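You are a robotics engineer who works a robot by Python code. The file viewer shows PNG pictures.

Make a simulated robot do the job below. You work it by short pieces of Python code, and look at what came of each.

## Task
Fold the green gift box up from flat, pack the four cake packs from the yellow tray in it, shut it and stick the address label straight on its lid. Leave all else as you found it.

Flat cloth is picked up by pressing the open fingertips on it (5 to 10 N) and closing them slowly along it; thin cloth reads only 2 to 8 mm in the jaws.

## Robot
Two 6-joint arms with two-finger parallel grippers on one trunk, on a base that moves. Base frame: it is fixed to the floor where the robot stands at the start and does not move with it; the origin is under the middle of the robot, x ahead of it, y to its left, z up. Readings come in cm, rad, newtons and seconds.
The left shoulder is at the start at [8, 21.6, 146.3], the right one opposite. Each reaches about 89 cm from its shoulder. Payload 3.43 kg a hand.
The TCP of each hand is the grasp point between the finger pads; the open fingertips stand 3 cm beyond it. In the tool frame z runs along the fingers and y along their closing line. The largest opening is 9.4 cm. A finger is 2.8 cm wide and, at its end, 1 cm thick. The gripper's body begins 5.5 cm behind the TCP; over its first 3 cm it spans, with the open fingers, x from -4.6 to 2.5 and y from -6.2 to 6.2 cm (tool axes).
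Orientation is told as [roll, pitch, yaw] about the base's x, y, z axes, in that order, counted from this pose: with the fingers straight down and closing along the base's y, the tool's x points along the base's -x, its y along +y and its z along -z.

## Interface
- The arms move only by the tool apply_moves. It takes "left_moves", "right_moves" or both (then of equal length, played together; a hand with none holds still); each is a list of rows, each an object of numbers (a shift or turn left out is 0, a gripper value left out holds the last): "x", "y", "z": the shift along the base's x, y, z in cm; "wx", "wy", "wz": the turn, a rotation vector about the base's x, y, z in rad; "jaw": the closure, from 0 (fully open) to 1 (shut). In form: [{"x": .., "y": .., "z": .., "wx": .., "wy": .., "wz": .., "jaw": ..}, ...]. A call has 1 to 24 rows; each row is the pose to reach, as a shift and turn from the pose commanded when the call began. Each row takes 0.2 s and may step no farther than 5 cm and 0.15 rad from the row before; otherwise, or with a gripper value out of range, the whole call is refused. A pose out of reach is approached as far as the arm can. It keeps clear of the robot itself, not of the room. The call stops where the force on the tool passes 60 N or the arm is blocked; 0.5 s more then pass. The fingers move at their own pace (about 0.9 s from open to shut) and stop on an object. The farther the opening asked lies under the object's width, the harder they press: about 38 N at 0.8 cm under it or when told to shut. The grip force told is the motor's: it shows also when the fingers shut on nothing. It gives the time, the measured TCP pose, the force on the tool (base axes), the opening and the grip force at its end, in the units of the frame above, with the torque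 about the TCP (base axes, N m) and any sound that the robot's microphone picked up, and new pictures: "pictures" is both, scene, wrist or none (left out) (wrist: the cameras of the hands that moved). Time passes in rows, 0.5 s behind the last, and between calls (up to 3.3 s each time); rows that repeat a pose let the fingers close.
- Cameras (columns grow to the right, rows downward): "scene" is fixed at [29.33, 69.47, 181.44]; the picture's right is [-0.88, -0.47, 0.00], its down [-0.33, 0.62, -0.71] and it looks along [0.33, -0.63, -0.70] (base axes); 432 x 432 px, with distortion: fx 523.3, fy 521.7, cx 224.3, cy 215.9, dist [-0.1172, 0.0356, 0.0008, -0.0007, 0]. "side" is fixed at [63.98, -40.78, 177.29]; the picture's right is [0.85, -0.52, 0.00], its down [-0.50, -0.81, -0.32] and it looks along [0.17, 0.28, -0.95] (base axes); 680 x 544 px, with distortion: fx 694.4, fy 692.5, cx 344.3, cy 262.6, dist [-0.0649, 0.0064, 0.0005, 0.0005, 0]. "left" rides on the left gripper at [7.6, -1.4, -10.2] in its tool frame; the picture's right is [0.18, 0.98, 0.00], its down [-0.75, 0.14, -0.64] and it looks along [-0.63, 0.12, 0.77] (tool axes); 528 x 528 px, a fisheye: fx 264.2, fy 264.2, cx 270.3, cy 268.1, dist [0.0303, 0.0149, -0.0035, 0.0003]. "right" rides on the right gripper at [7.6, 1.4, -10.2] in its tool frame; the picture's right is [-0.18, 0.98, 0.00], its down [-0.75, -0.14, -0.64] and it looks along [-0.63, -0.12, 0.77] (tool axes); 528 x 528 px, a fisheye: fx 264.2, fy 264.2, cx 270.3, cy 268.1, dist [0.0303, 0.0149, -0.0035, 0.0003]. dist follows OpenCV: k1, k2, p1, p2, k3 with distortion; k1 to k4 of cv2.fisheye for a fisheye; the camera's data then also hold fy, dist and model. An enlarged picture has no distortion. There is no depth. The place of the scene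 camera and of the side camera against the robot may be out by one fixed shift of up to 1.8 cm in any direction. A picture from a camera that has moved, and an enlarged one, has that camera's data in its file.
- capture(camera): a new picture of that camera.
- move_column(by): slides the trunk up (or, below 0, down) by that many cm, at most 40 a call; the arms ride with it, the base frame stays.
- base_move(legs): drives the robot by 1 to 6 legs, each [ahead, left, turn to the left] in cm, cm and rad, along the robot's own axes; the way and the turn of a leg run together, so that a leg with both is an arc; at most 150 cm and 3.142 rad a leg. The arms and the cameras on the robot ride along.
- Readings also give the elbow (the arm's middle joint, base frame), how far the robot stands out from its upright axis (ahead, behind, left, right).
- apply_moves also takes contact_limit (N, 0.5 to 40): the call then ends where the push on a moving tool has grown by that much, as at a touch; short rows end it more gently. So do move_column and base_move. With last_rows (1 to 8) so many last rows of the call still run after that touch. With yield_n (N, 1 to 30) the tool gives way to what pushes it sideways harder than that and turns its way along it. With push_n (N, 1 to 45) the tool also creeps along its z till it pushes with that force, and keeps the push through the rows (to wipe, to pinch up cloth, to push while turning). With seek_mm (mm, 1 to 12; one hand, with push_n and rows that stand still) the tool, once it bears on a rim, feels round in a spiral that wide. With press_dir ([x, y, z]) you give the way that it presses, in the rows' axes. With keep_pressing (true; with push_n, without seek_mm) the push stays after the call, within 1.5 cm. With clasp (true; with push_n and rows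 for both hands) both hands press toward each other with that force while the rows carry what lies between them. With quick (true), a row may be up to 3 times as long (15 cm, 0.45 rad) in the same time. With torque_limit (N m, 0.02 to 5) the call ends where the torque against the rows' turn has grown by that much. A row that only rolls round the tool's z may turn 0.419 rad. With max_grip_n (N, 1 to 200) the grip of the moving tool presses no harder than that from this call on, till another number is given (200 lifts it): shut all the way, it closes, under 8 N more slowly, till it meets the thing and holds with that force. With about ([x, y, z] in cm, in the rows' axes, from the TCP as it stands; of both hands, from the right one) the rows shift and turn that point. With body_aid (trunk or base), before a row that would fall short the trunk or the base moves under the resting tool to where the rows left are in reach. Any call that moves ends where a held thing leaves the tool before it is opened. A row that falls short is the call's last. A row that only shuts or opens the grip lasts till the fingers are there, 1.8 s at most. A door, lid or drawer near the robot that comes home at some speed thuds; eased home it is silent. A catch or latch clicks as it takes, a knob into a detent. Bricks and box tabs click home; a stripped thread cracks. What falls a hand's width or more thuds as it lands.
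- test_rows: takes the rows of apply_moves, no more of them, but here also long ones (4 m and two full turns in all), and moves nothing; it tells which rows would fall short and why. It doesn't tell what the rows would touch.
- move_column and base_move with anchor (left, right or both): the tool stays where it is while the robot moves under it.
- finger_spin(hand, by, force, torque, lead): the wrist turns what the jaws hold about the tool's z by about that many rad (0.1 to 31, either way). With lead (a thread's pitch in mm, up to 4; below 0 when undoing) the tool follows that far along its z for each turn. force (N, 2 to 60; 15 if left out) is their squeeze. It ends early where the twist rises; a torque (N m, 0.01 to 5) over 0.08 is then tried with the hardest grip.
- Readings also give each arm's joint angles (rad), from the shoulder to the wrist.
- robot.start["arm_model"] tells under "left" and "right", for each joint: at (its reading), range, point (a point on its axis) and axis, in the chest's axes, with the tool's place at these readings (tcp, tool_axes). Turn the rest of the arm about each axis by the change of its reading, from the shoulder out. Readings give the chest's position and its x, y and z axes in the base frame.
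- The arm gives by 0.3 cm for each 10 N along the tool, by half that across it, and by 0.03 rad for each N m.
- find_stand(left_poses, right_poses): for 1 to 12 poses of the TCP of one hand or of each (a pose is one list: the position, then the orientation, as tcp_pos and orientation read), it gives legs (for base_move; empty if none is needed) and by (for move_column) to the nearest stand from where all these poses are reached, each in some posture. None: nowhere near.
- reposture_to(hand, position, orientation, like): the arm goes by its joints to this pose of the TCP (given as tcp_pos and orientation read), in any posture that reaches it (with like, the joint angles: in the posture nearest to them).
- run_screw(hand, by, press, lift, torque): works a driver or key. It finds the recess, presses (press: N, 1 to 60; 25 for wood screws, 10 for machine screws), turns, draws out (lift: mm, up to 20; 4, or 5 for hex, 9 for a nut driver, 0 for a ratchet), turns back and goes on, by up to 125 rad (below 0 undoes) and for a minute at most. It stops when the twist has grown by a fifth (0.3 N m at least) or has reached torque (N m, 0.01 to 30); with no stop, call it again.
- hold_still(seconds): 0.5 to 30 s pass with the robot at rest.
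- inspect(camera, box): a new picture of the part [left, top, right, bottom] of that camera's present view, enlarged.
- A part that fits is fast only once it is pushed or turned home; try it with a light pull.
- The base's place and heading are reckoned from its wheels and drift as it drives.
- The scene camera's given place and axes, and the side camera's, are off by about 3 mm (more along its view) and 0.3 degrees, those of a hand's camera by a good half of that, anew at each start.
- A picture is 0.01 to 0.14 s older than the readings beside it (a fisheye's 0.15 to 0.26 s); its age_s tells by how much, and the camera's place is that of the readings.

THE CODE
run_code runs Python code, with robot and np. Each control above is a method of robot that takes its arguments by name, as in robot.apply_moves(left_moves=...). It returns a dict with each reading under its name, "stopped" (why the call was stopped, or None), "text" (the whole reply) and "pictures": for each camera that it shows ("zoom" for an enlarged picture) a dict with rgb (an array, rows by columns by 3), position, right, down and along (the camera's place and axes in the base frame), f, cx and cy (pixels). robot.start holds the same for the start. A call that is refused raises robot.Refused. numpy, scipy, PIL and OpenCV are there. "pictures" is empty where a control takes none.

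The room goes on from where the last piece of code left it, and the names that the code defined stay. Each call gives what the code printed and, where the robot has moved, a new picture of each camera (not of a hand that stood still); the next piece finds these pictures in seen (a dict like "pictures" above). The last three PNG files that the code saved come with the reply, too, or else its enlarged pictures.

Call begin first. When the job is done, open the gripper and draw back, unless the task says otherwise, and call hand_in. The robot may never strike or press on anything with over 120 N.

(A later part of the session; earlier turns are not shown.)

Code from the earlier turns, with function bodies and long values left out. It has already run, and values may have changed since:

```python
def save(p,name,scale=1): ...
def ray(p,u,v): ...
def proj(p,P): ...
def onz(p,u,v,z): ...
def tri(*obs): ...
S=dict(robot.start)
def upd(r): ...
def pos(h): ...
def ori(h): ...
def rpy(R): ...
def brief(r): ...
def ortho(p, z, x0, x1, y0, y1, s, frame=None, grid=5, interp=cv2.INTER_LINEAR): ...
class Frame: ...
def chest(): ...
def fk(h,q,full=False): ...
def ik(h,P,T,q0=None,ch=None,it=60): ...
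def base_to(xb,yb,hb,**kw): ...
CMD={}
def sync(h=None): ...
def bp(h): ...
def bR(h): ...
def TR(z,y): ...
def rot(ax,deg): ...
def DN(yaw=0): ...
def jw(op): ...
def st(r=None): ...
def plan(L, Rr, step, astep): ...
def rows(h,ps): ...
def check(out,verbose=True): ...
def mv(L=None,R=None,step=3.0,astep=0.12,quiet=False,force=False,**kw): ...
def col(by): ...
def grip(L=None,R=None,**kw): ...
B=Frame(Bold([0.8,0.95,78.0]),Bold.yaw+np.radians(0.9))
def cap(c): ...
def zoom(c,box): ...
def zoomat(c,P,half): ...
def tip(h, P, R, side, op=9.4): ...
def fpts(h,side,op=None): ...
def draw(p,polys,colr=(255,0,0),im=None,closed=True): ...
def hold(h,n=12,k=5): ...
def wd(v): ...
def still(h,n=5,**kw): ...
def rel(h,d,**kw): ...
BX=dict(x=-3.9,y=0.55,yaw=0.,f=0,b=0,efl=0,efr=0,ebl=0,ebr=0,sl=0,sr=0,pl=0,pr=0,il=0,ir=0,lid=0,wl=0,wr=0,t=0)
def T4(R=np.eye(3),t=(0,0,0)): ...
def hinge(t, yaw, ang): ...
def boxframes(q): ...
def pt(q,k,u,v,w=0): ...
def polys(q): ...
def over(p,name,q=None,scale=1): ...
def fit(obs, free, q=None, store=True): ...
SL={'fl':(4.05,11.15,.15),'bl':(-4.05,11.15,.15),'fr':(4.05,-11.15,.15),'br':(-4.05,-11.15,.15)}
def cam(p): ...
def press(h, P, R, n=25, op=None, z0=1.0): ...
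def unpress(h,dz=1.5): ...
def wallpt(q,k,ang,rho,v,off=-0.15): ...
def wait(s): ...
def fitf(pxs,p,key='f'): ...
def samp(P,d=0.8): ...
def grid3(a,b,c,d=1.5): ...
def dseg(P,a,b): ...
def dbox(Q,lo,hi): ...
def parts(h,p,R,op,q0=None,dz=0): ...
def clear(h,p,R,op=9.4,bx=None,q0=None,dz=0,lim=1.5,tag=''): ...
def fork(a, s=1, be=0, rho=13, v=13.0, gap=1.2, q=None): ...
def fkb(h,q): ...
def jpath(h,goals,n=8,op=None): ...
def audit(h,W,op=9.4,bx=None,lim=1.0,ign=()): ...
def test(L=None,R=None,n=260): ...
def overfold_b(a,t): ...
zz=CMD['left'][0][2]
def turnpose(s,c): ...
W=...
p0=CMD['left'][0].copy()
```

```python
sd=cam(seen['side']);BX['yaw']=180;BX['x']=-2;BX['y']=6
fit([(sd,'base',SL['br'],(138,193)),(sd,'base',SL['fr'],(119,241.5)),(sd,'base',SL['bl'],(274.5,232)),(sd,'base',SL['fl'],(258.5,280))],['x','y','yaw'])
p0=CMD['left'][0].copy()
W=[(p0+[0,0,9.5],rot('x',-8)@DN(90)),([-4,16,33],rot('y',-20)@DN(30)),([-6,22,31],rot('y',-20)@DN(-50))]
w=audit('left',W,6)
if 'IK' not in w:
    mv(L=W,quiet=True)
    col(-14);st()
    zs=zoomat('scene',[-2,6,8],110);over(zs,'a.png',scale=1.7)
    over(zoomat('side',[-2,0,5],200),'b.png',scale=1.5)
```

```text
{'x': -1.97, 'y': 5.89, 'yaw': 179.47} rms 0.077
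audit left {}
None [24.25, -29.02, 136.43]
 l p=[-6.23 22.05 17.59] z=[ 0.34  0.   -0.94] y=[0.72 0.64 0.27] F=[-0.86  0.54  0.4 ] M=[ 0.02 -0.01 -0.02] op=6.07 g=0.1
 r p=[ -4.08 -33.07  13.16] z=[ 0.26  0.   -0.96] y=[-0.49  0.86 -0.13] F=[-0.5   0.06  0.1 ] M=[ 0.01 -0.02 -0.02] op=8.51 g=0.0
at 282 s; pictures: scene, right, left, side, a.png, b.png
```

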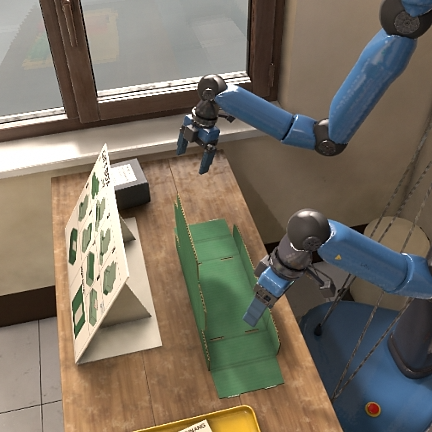

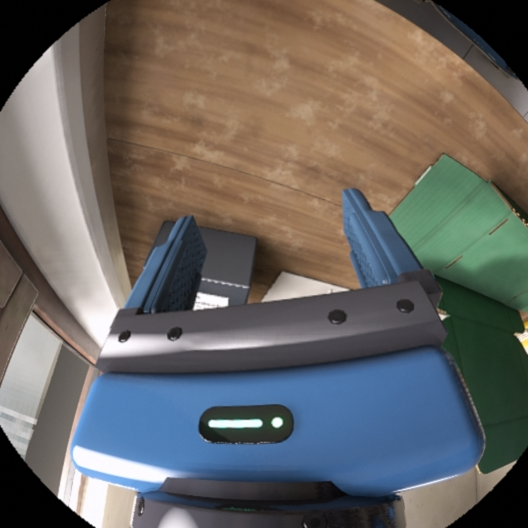

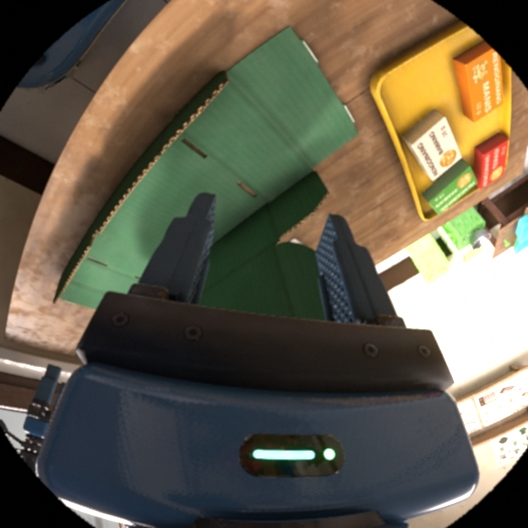

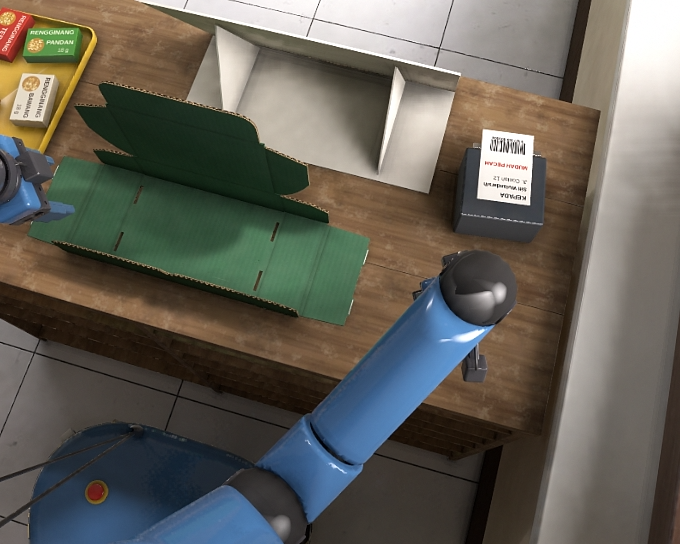

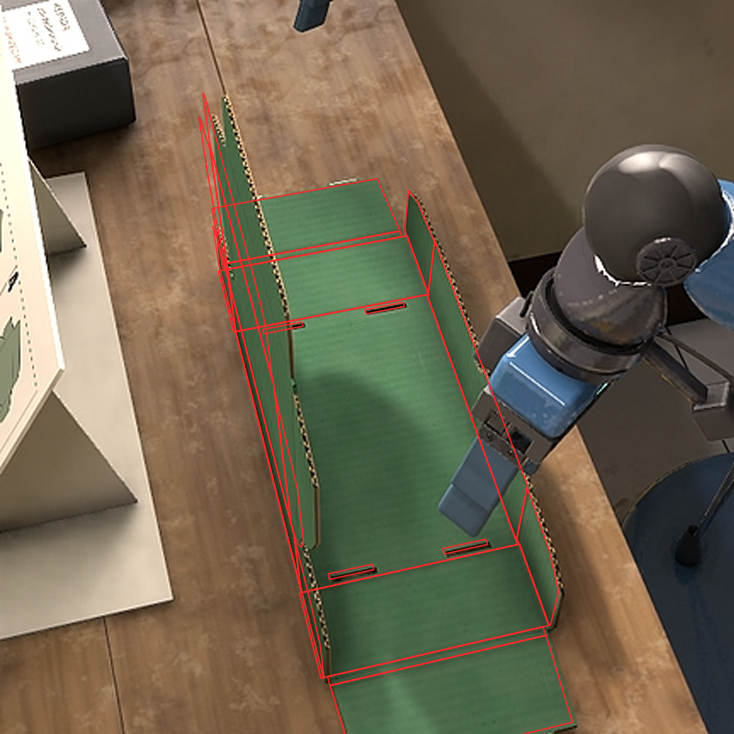

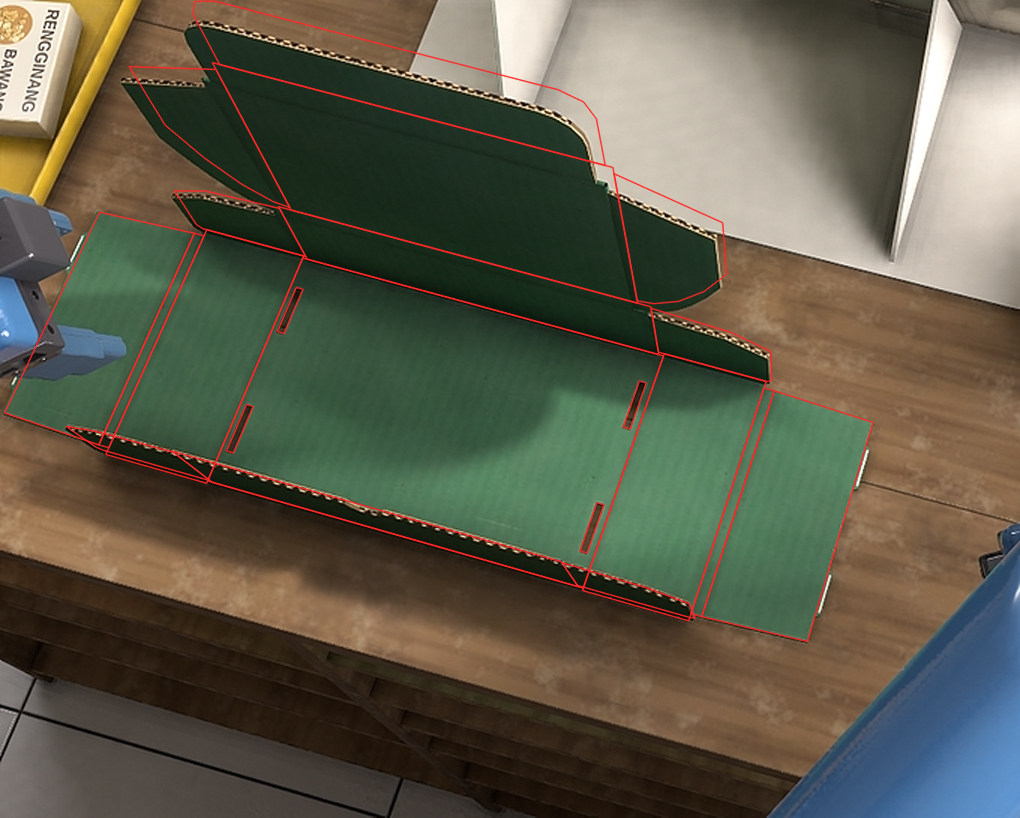

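```python
BX['b']=91.5;BX['lid']=0.5
def bxp(x,y,z=0):  # robot-aligned box coordinates
    return np.array([BX['x'],BX['y'],0])+rot('z',BX['yaw']-180)@[x,y,z]
def RB(): return rot('z',BX['yaw']-180)
def earpose(k,th,tau=0,rho=4.6,vt=2.6,gap=1.4,camout=True,q=None):
    Fm=boxframes(dict(BX if q is None else q,**{k:th}))[k];sg=-1 if k in('efl','ebr') else 1
    ex,up,n=Fm[:3,0],sg*Fm[:3,1],Fm[:3,2];t=np.radians(tau)
    z=-up*np.cos(t)-ex*np.sin(t);x=(ex*np.cos(t)-up*np.sin(t))*(1 if camout else -1)
    P=Fm[:3,3]+ex*rho+up*vt+n*(gap/2-0.3)
    return P-3*z,np.stack([x,np.cross(z,x),z],1)
RHL=RB()@rot('x',-22)@DN(-90);PHL=bxp(-0.8,5)
clear('left',PHL+[0,0,0.8]-3*RHL[:,2],RHL,6.5)
q=None
for th in(0,30,60,90,110,130):
    p,R=earpose('efl',th,0,camout=False);q=clear('right',p,R,1.4,dict(BX,efl=th),q0=q,tag=th)
q=None
for th,tau in((0,35),(30,35),(60,30),(90,25),(110,22),(130,20)):
    p,R=earpose('ebl',th,tau,rho=4.8,vt=3.2);q=clear('right',p,R,1.4,dict(BX,ebl=th),q0=q,tag=th)
```

```text
l err 0.0 [-0.24  0.25  1.38  0.37 -1.54 -1.33] fing-table:0.3
0 r err 0.0 [-0.08 -0.    1.81 -0.   -1.75  1.65] fing-efl:0.3
30 r err 0.0 [-0.1   0.06  1.74 -0.01 -1.75  1.14] 
60 r err 0.0 [-0.14  0.11  1.69 -0.01 -1.74  0.66] 
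90 r err 0.0 [-0.2   0.13  1.66 -0.01 -1.74  0.19] fing-efl:0.3
110 r err 0.0 [-0.24  0.13  1.67 -0.01 -1.74 -0.12] fing-efl:0.3
130 r err 0.0 [-0.27  0.11  1.68 -0.02 -1.74 -0.43] fing-efl:0.3
0 r err 0.0 [ 0.21  0.5   1.01  0.6  -1.62 -1.8 ] body-wl:1.0
30 r err 0.0 [ 0.19  0.19  1.45  0.59 -1.43 -1.27] fing-ebl:0.3
60 r err 0.0 [ 0.01  0.03  1.69  0.28 -1.24 -0.57] fing-ebl:0.3
90 r err 0.0 [-0.21  0.04  1.7  -0.1  -1.29  0.21] fing-ebl:0.3
110 r err 0.0 [-0.31  0.13  1.61 -0.24 -1.41  0.66] 
130 r err 0.0 [-0.37  0.25  1.47 -0.31 -1.52  1.05] fing-ebl:0.3 body-lid:0.6
at 282 s; pictures: none, as the robot has not moved
```

```python
W=[(PHL+[-1,3,12]-3*RHL[:,2],rot('y',-10)@RHL,6.5),(PHL+[0,0,2]-3*RHL[:,2],RHL)]
audit('left',W,6.5);mv(L=W,quiet=True)
press('left',PHL,RHL,24,z0=1.4)
p,R=earpose('ebl',0,36,rho=4.8,vt=3.2,gap=0.6)
W=[(p-R[:,2]*9,R,4),(p,R,4)]
w=audit('right',W,4)
mv(R=W+[(None,None)]*3,step=2)
over(cap('right'),'a.png',scale=1.7)
```

```text
audit left {}
press left [-2.75 12.17  3.64] [-5.19  0.92 22.3 ] None
audit right {}
t=291.5 stop=None
 l p=[-2.75 12.17  3.64] z=[-0.   -0.38 -0.93] y=[ 1.   -0.01  0.  ] F=[-5.27  1.13 24.4 ] M=[0.11 0.26 0.  ] op=6.53 g=0.1
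 r p=[  5.5  -12.09   5.58] z=[ 0.03  0.59 -0.81] y=[-1.    0.01 -0.03] F=[ 0.09 -0.63 -0.6 ] M=[ 0.02 -0.04  0.02] op=4.0 g=0.1
at 291 s; pictures: scene, right, left, side, a.png
```

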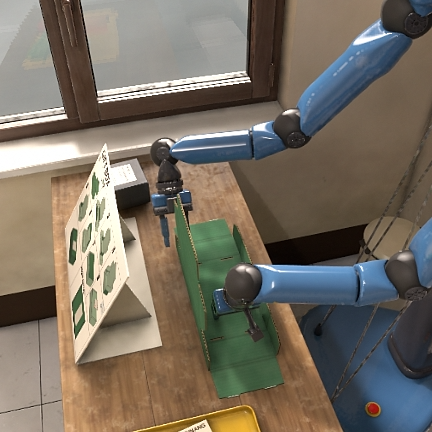

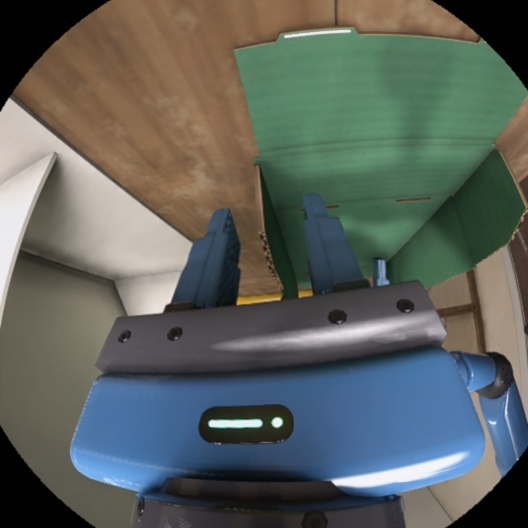

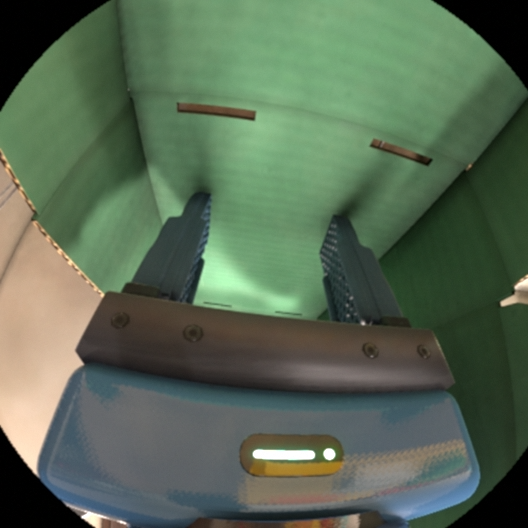

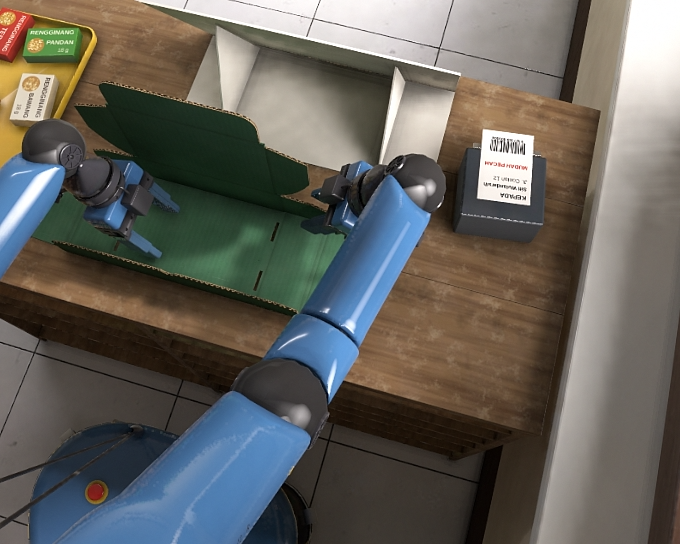

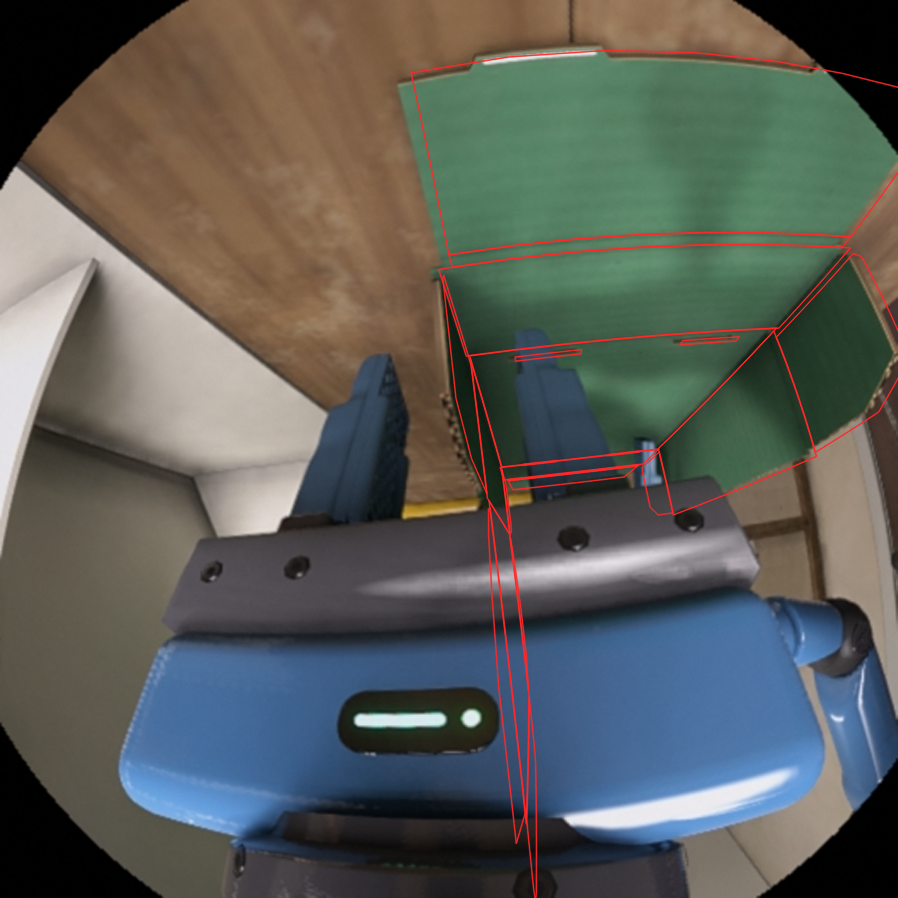

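```python
def foldear(h,k,amax,t,taus,camout,rho,vt,q=None,a0=0):
    K='L' if h=='left' else 'R'
    f=lambda th,gap=1.4:earpose(k,th,np.interp(th,[0,30,60,90,130],taus),rho=rho,vt=vt,gap=gap,camout=camout,q=q)
    mv(**{K:[(None,None,1.4)]*4},quiet=True)
    mv(**{K:[f(th) for th in np.linspace(a0,amax,int((amax-a0)/6)+1)]+[(None,None)]*2},step=1.5)
    wait(t)
    mv(**{K:[f(th) for th in np.linspace(amax,100,6)]+[(*f(91,0.6),4.0)]+[(None,None)]*5},step=1.5)
    return f
f=foldear('right','ebl',128,3.5,[36,35,30,25,25],True,4.8,3.2,dict(BX,b=90))
BX['ebl']=90
over(cap('right'),'a.png',scale=1.7);over(cap('left'),'b.png',scale=1.7);over(zoomat('scene',[0,-4,5],60),'c.png',scale=1.7)
```

```text
t=297.7 stop=None
 l p=[-2.74 12.17  3.64] z=[-0.   -0.38 -0.93] y=[ 1.   -0.01  0.  ] F=[-4.93  1.63 23.1 ] M=[ 0.1   0.28 -0.02] op=6.53 g=0.0
 r p=[ 1.15 -1.75  6.23] z=[ 0.33 -0.26 -0.91] y=[0.63 0.78 0.  ] F=[ 0.1  -1.06  1.1 ] M=[-0.04 -0.03  0.  ] op=1.42 g=0.4
t=303.9 stop=None
 l p=[-2.73 12.17  3.64] z=[-0.   -0.38 -0.93] y=[ 1.   -0.01  0.  ] F=[-4.75  0.22 23.6 ] M=[ 0.06  0.25 -0.02] op=6.53 g=0.0
 r p=[-0.49 -5.31  6.22] z=[ 0.42 -0.01 -0.91] y=[0.03 1.   0.  ] F=[ 0.15 -0.14  0.2 ] M=[ 0.   -0.01  0.  ] op=3.99 g=0.0
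at 304 s; pictures: scene, right, side, a.png, b.png, c.png
```

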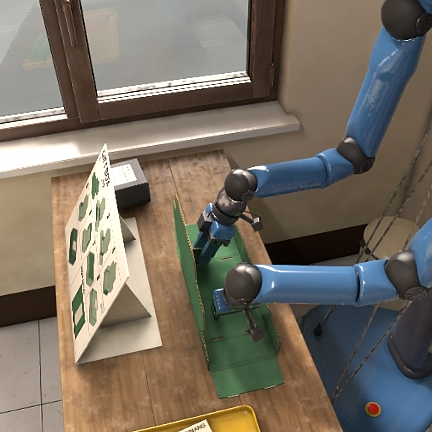

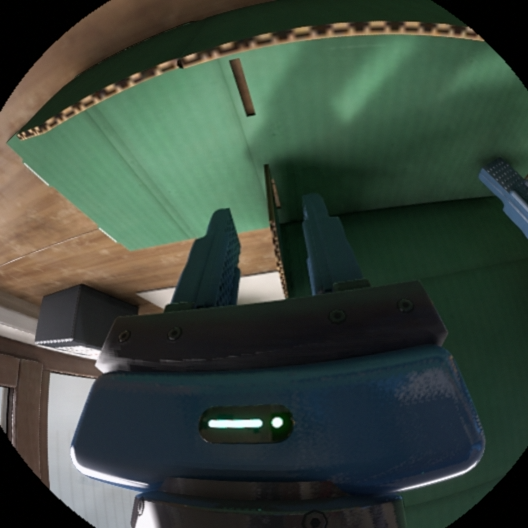

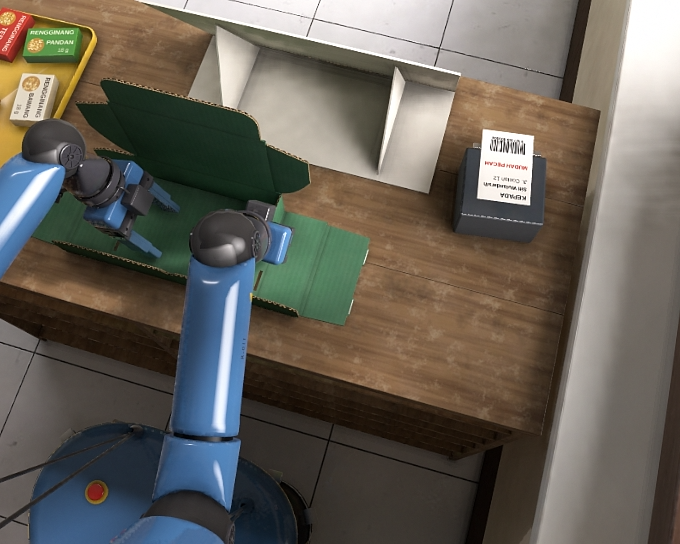

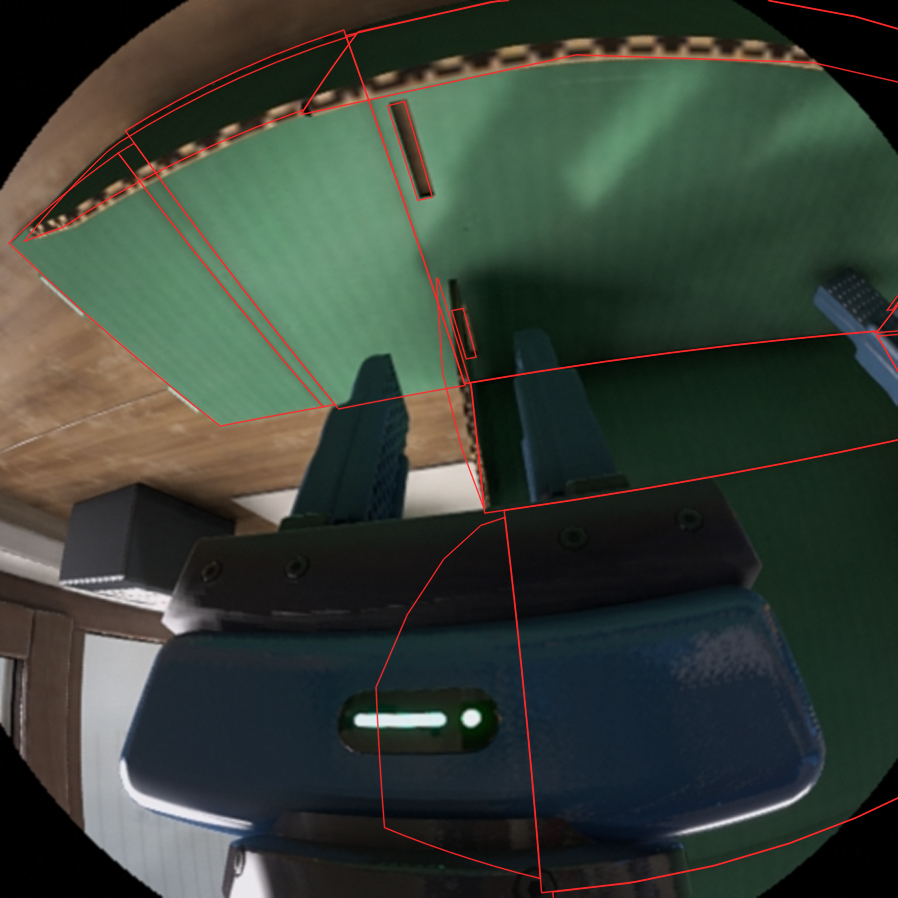

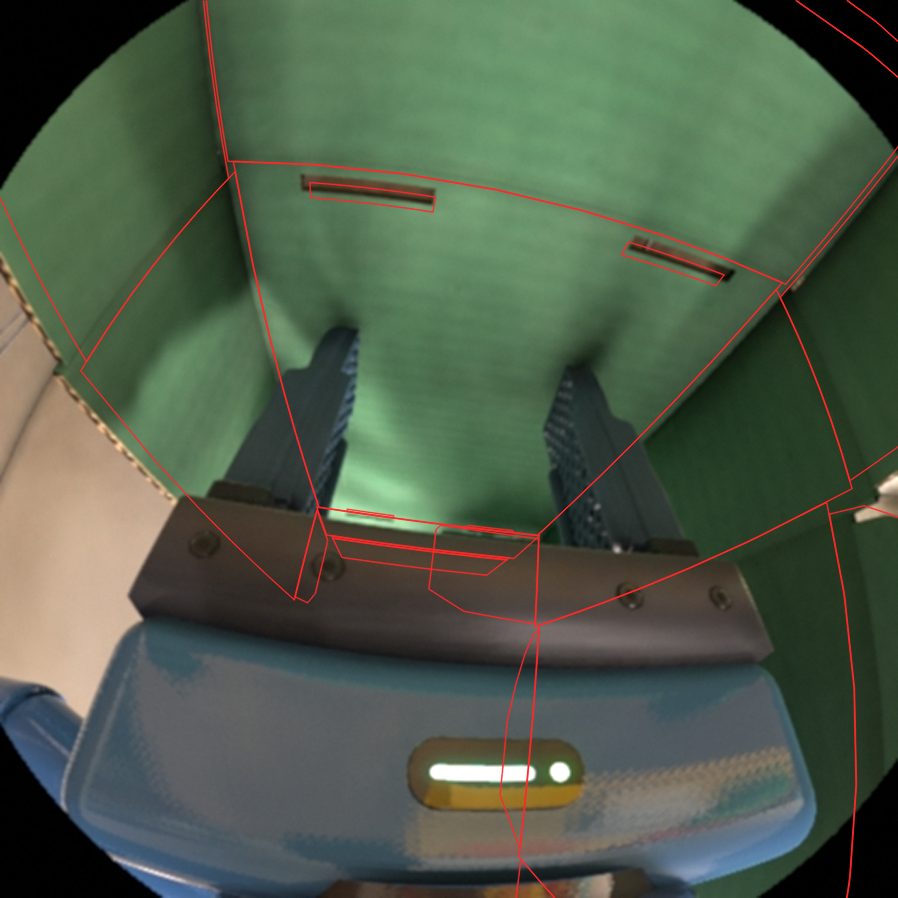

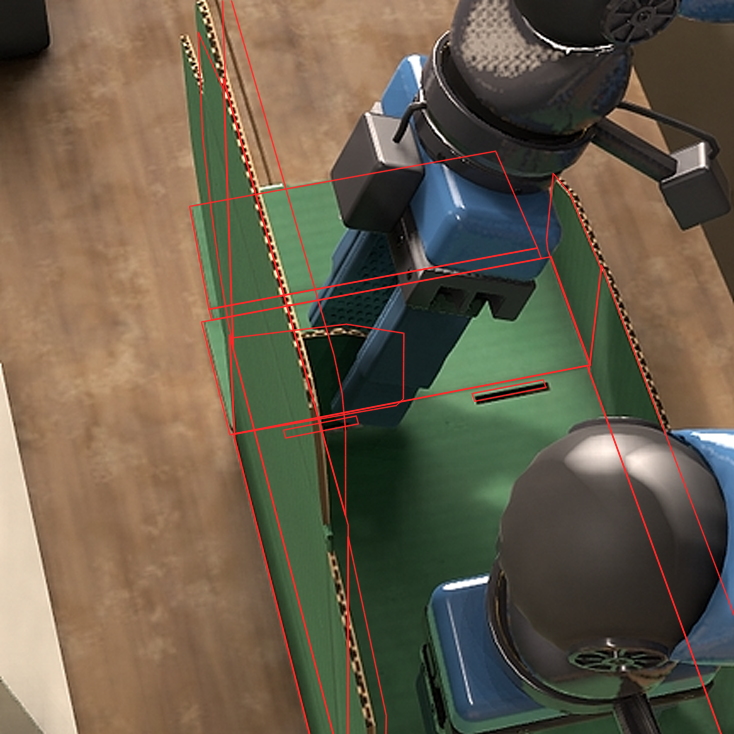

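```python
BX.update(ebl=93,b=90.5,f=85.5,lid=0)
p0,R0_=CMD['right']
p,R=earpose('efl',0,0,camout=False,gap=0.6)
W=[(p0+[-2,0,6],R0_),(p+[0,0,7],rot('y',-14)@R,4),(p,R,4)]
w=audit('right',W,4)
if not w:
    mv(R=W+[(None,None)]*2,step=2,quiet=True)
    over(cap('right'),'a.png',scale=1.7)
    f=foldear('right','efl',127,3.5,[0,0,0,0,0],False,4.6,2.6,dict(BX,f=88))
    BX['efl']=90
    over(cap('right'),'b.png',scale=1.7);over(zoomat('scene',[-4,-4,5],60),'c.png',scale=1.7)
```

```text
audit right {}
t=315.2 stop=None
 l p=[-2.61 12.09  3.55] z=[-0.   -0.38 -0.93] y=[ 1.   -0.01  0.  ] F=[-2.43  3.4  24.  ] M=[0.15 0.27 0.09] op=6.54 g=0.0
 r p=[-6.33 -2.48  5.73] z=[ 0.04  0.   -1.  ] y=[-0.59  0.8  -0.02] F=[-0.03 -1.63  0.5 ] M=[ 0.   -0.03  0.01] op=1.43 g=0.9
t=321.4 stop=None
 l p=[-2.6  12.08  3.55] z=[-0.   -0.38 -0.93] y=[ 1.   -0.01  0.  ] F=[-2.28  2.98 23.7 ] M=[0.15 0.29 0.12] op=6.54 g=0.0
 r p=[-5.25 -5.61  5.76] z=[ 0.04  0.01 -1.  ] y=[-0.01  1.    0.  ] F=[-1.   0.4  0. ] M=[-0.01  0.01 -0.04] op=4.0 g=0.1
at 321 s; pictures: scene, right, side, a.png, b.png, c.png
```

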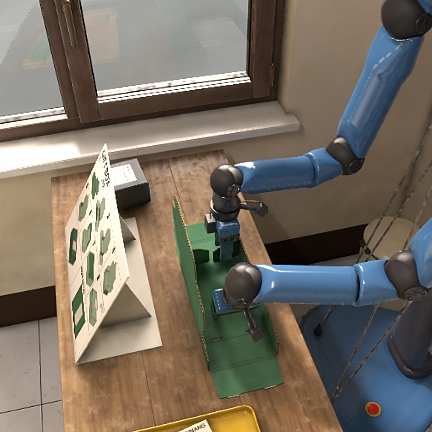

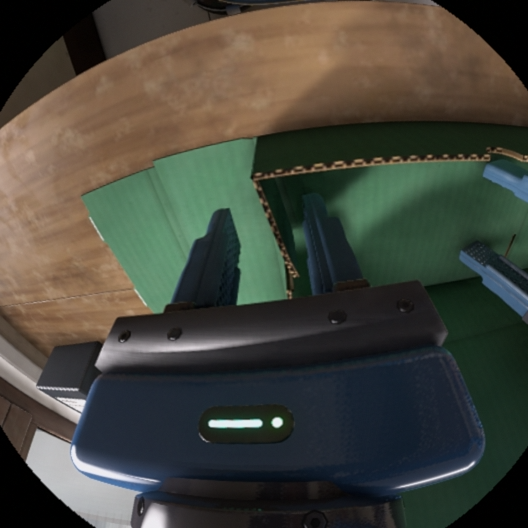

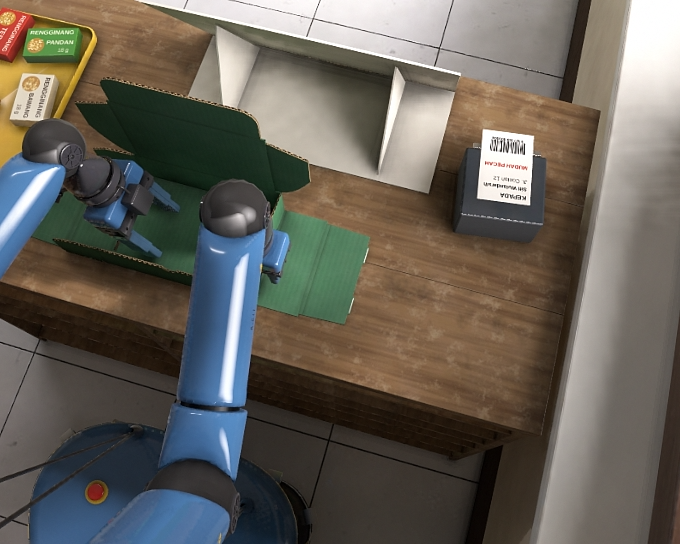

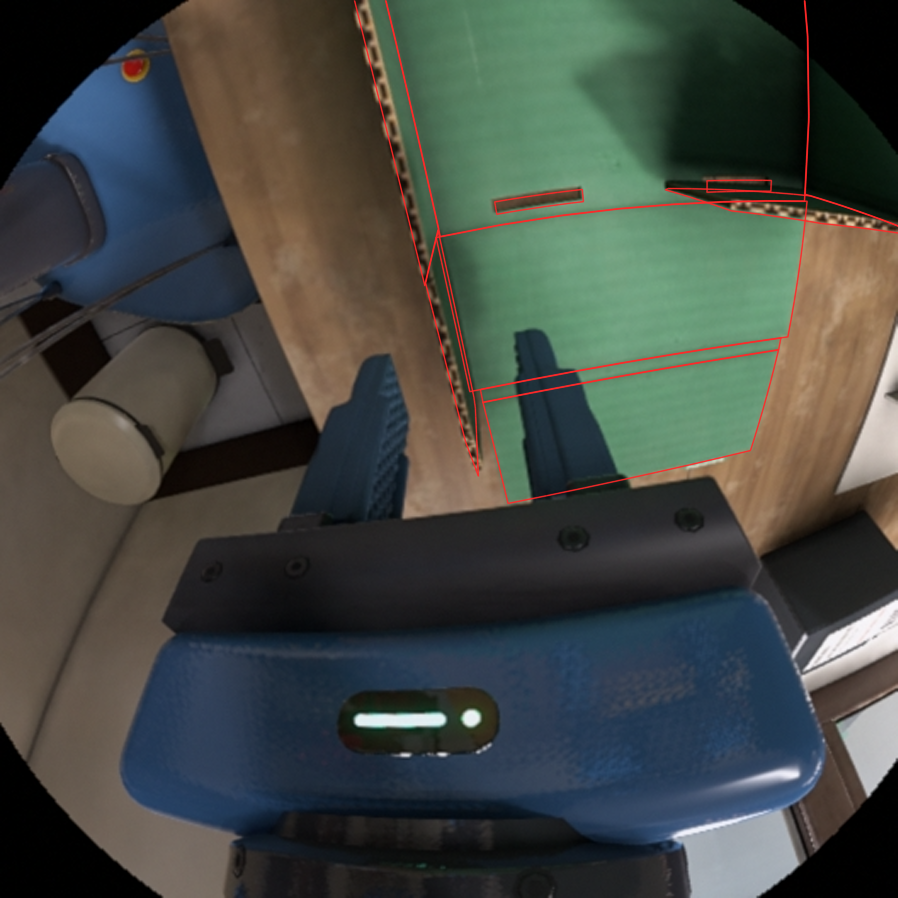

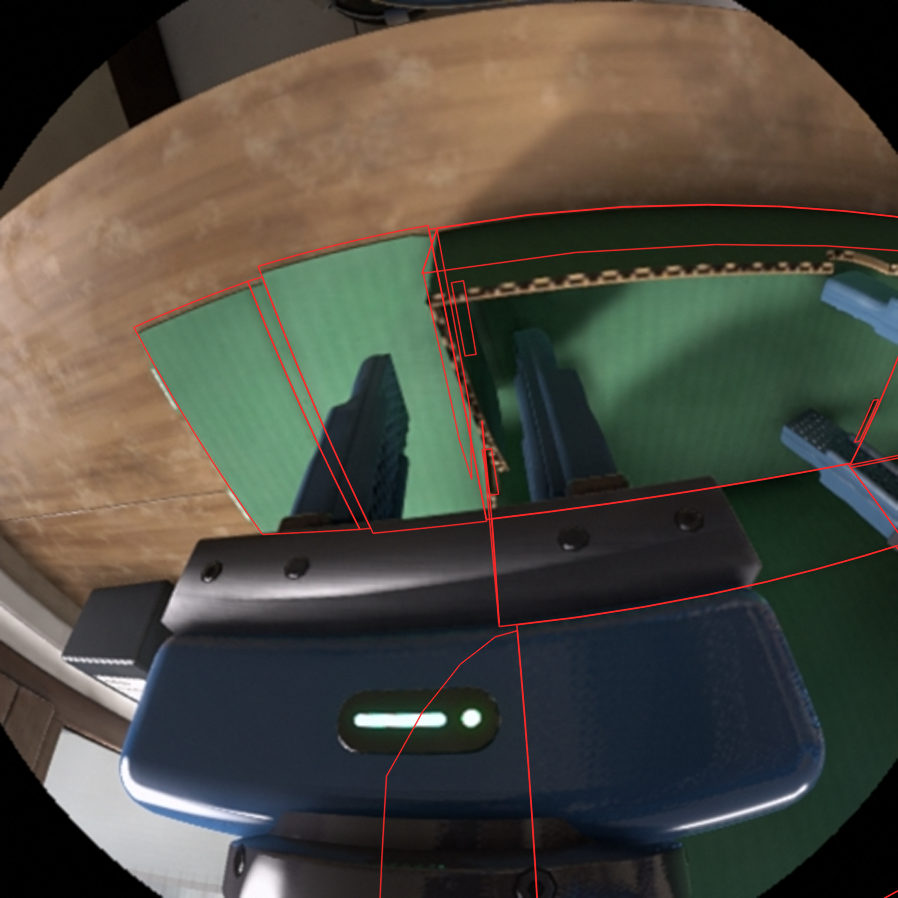

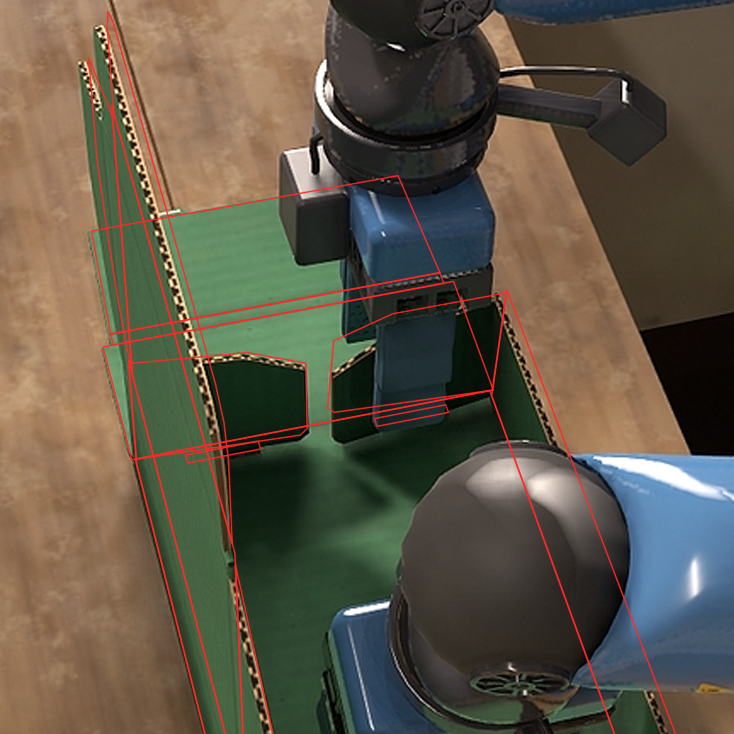

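```python
BX.update(f=91,b=90,efl=98)
g=lambda th,gap:earpose('efl',th,0,camout=False,gap=gap)
mv(R=[g(98,0.6),g(92,-2.8),g(84,-2.8),g(76,-2.8),(None,None),(None,None),g(92,0.6),(None,None)],step=0.6,quiet=True)
p0,R0_=CMD['right']
mv(R=[(p0+[0,0,6.5],rot('y',-10)@RB()@DN(0)),(bxp(0.5,-14,13),rot('y',-10)@RB()@DN(0),9.4)]+[(None,None)]*4,step=2)
BX['efl']=91
over(cap('right'),'b.png',scale=1.7);over(zoomat('scene',[-2,-4,5],50),'c.png',scale=1.7)
```

```text
t=327.6 stop=None
 l p=[-2.59 12.07  3.55] z=[-0.   -0.38 -0.93] y=[ 1.   -0.01  0.  ] F=[-1.66  3.63 22.7 ] M=[0.13 0.24 0.09] op=6.54 g=0.1
 r p=[-1.58 -8.02 12.82] z=[ 0.18 -0.   -0.98] y=[ 0.01  1.   -0.  ] F=[ 0.07 -0.07  0.3 ] M=[ 0.01 -0.05 -0.01] op=9.36 g=0.1
at 328 s; pictures: scene, right, side, b.png, c.png
```

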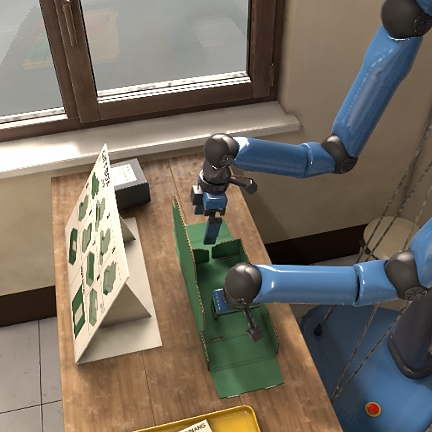

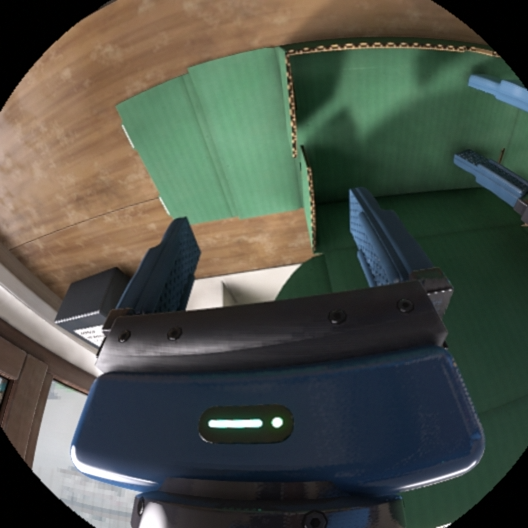

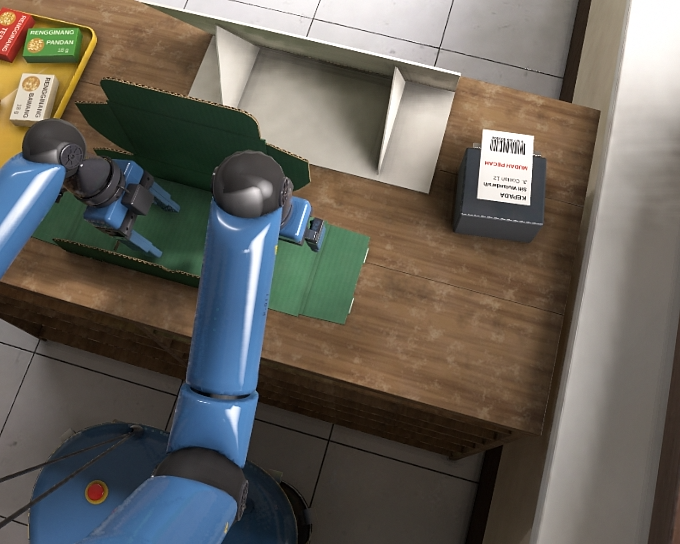

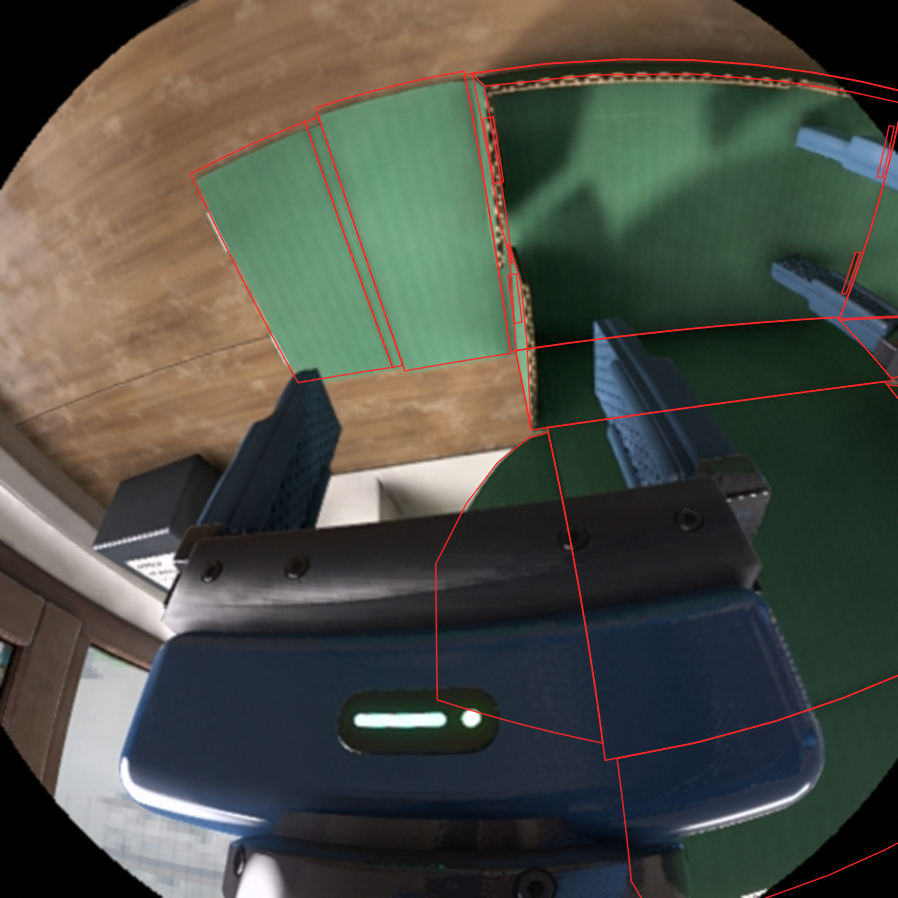

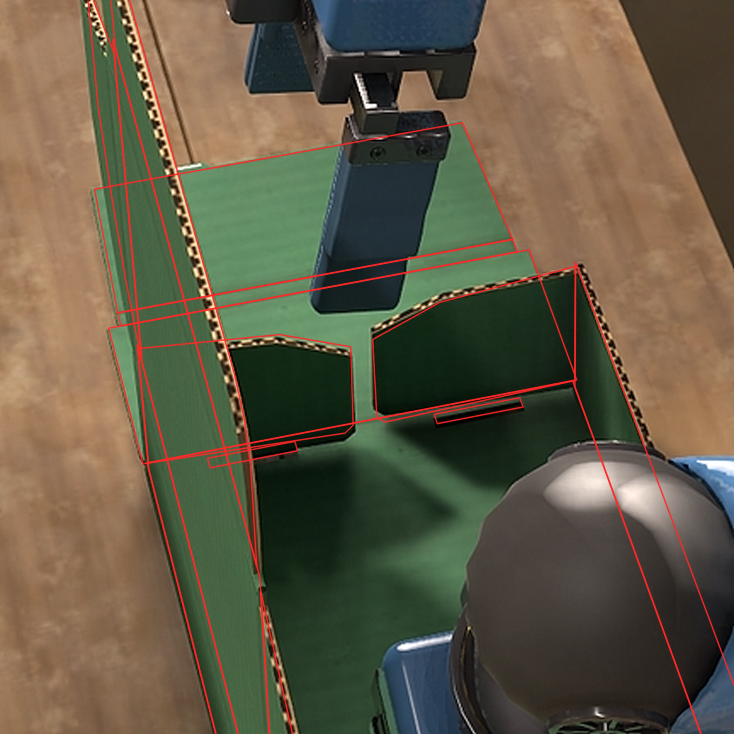

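```python
BX.update(efl=89.5,ebl=93.5)
def sidept(sg,u,z,x=0): return bxp(x,sg*(11.8-u),z)   # sg=-1: robot's right side, +1: left
def sideR(sg,tilt): return RB()@rot('x',-sg*tilt)@DN(0)
def F(h): return B.R.T@np.array(S[h+'_contact_force'])
Rs=sideR(-1,4.5)
W=[(tip('right',sidept(-1,-14.3,6),Rs,-1,8),Rs,8),(tip('right',sidept(-1,-14.3,0.7),Rs,-1,8),Rs)]
audit('right',W,8)
mv(R=W,quiet=True,step=2)
r=mv(R=[(tip('right',sidept(-1,-14.3,-0.5),Rs,-1,8),Rs)],step=0.15,contact_limit=3)
print(fpts('right',-1)[0]-sidept(-1,0,0))
still('right',4)
over(cap('right'),'b.png',scale=1.7)
```

```text
audit right {}
t=331.5 stop=stopped in row 6 (right hand): the force on the tool changed by as much as was asked; the commanded pose now lies on the row's line, as far along as the tool got
 l p=[-2.59 12.07  3.55] z=[-0.   -0.38 -0.92] y=[ 1.   -0.01  0.  ] F=[-1.64  3.07 23.6 ] M=[0.12 0.26 0.07] op=6.54 g=0.1
 r p=[ -2.16 -16.52   3.44] z=[ 0.    0.08 -1.  ] y=[0.02 1.   0.08] F=[-0.08  0.35  0.6 ] M=[-0.01 -0.01  0.01] op=7.96 g=0.0
[ -1.54 -14.31   0.13]
r p [ -2.13 -16.52   3.45] cmd [ -2.16 -16.52   3.44] F [-0.29  0.42  0.2 ] M [-0.04  0.01  0.03] None
at 332 s; pictures: scene, right, side, b.png
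```

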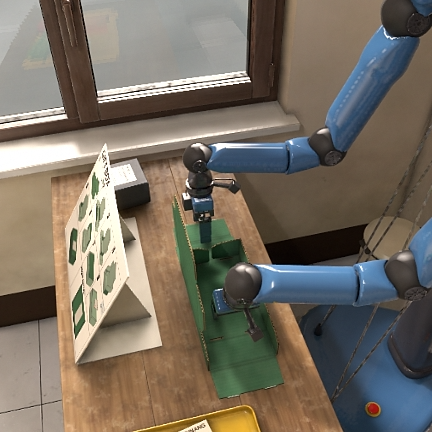

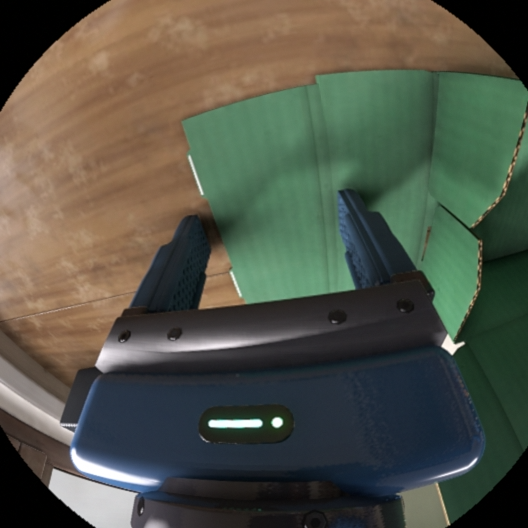

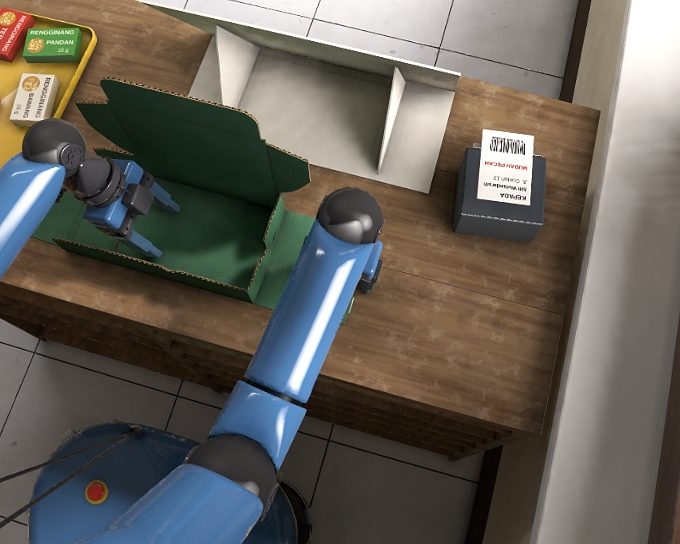

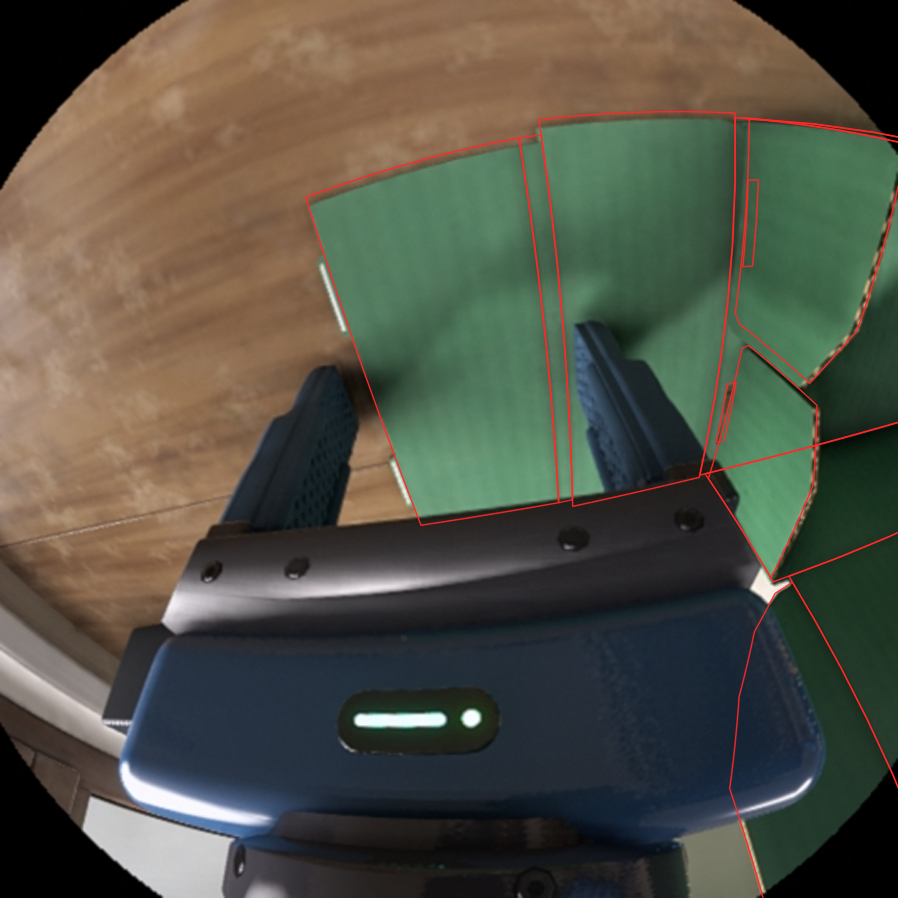

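```python
def edgelift(h,sg,N=6.0):
    inw=RB()@np.array([0,-sg,0.])
    rel(h,[0,0,-0.1]);rel(h,inw*0.5,step=0.25);still(h,3)
    for i in range(8):
        f=-F(h)@inw
        if f>N-1:break
        rel(h,inw*0.15);still(h,3)
    zc=0;L=13.45
    for dz in [0.4,0.5,0.7,0.9,1.0,1.1,1.1,1.1]:
        z1=zc+dz;du=np.sqrt(L*L-zc*zc)-np.sqrt(L*L-z1*z1);zc=z1
        f=-F(h)@inw
        rel(h,inw*(du+0.02+0.025*(N-f))+[0,0,dz],step=0.2);still(h,3)
        if -F(h)@inw<0.8 and zc<4: print('lost');break
    return zc
zc=edgelift('right',-1)
print(fpts('right',-1)[0]-sidept(-1,0,0))
over(cap('right'),'b.png',dict(BX,sl=np.degrees(np.arcsin(zc/13.45))),scale=1.7)
```

```text
r p [ -2.18 -16.02   3.36] cmd [ -2.15 -16.02   3.34] F [ 0.84 -2.17  2.8 ] M [-0.19  0.    0.05] None
r p [ -2.11 -15.89   3.43] cmd [ -2.15 -15.87   3.34] F [-0.29  0.42  1.  ] M [-0.02  0.04  0.  ] None
r p [ -2.16 -15.72   3.41] cmd [ -2.15 -15.72   3.34] F [-0.67 -1.43  1.6 ] M [-0.16  0.02 -0.01] None
r p [ -2.11 -15.58   3.31] cmd [ -2.15 -15.57   3.34] F [ 0.01 -3.04  3.1 ] M [-0.22  0.    0.03] None
r p [ -2.11 -15.51   3.29] cmd [ -2.15 -15.42   3.34] F [-0.49 -5.18  2.2 ] M [-0.32  0.05  0.06] None
r p [ -2.3  -15.42   3.56] cmd [ -2.14 -15.37   3.74] F [-0.93 -7.1   0.9 ] M [-0.21  0.01  0.08] None
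r p [ -2.14 -15.39   4.09] cmd [ -2.14 -15.35   4.24] F [ 2.11 -4.47  0.2 ] M [-0.18 -0.03  0.08] None
r p [ -2.28 -15.39   4.85] cmd [ -2.14 -15.23   4.94] F [-0.37 -7.08  0.  ] M [-0.23 -0.01  0.06] None
r p [ -2.22 -15.05   5.72] cmd [ -2.14 -15.1    5.84] F [-0.41 -0.58  0.3 ] M [0.01 0.02 0.  ] None
lost
[ -1.59 -12.85   2.4 ]
at 346 s; pictures: scene, right, side, b.png
```

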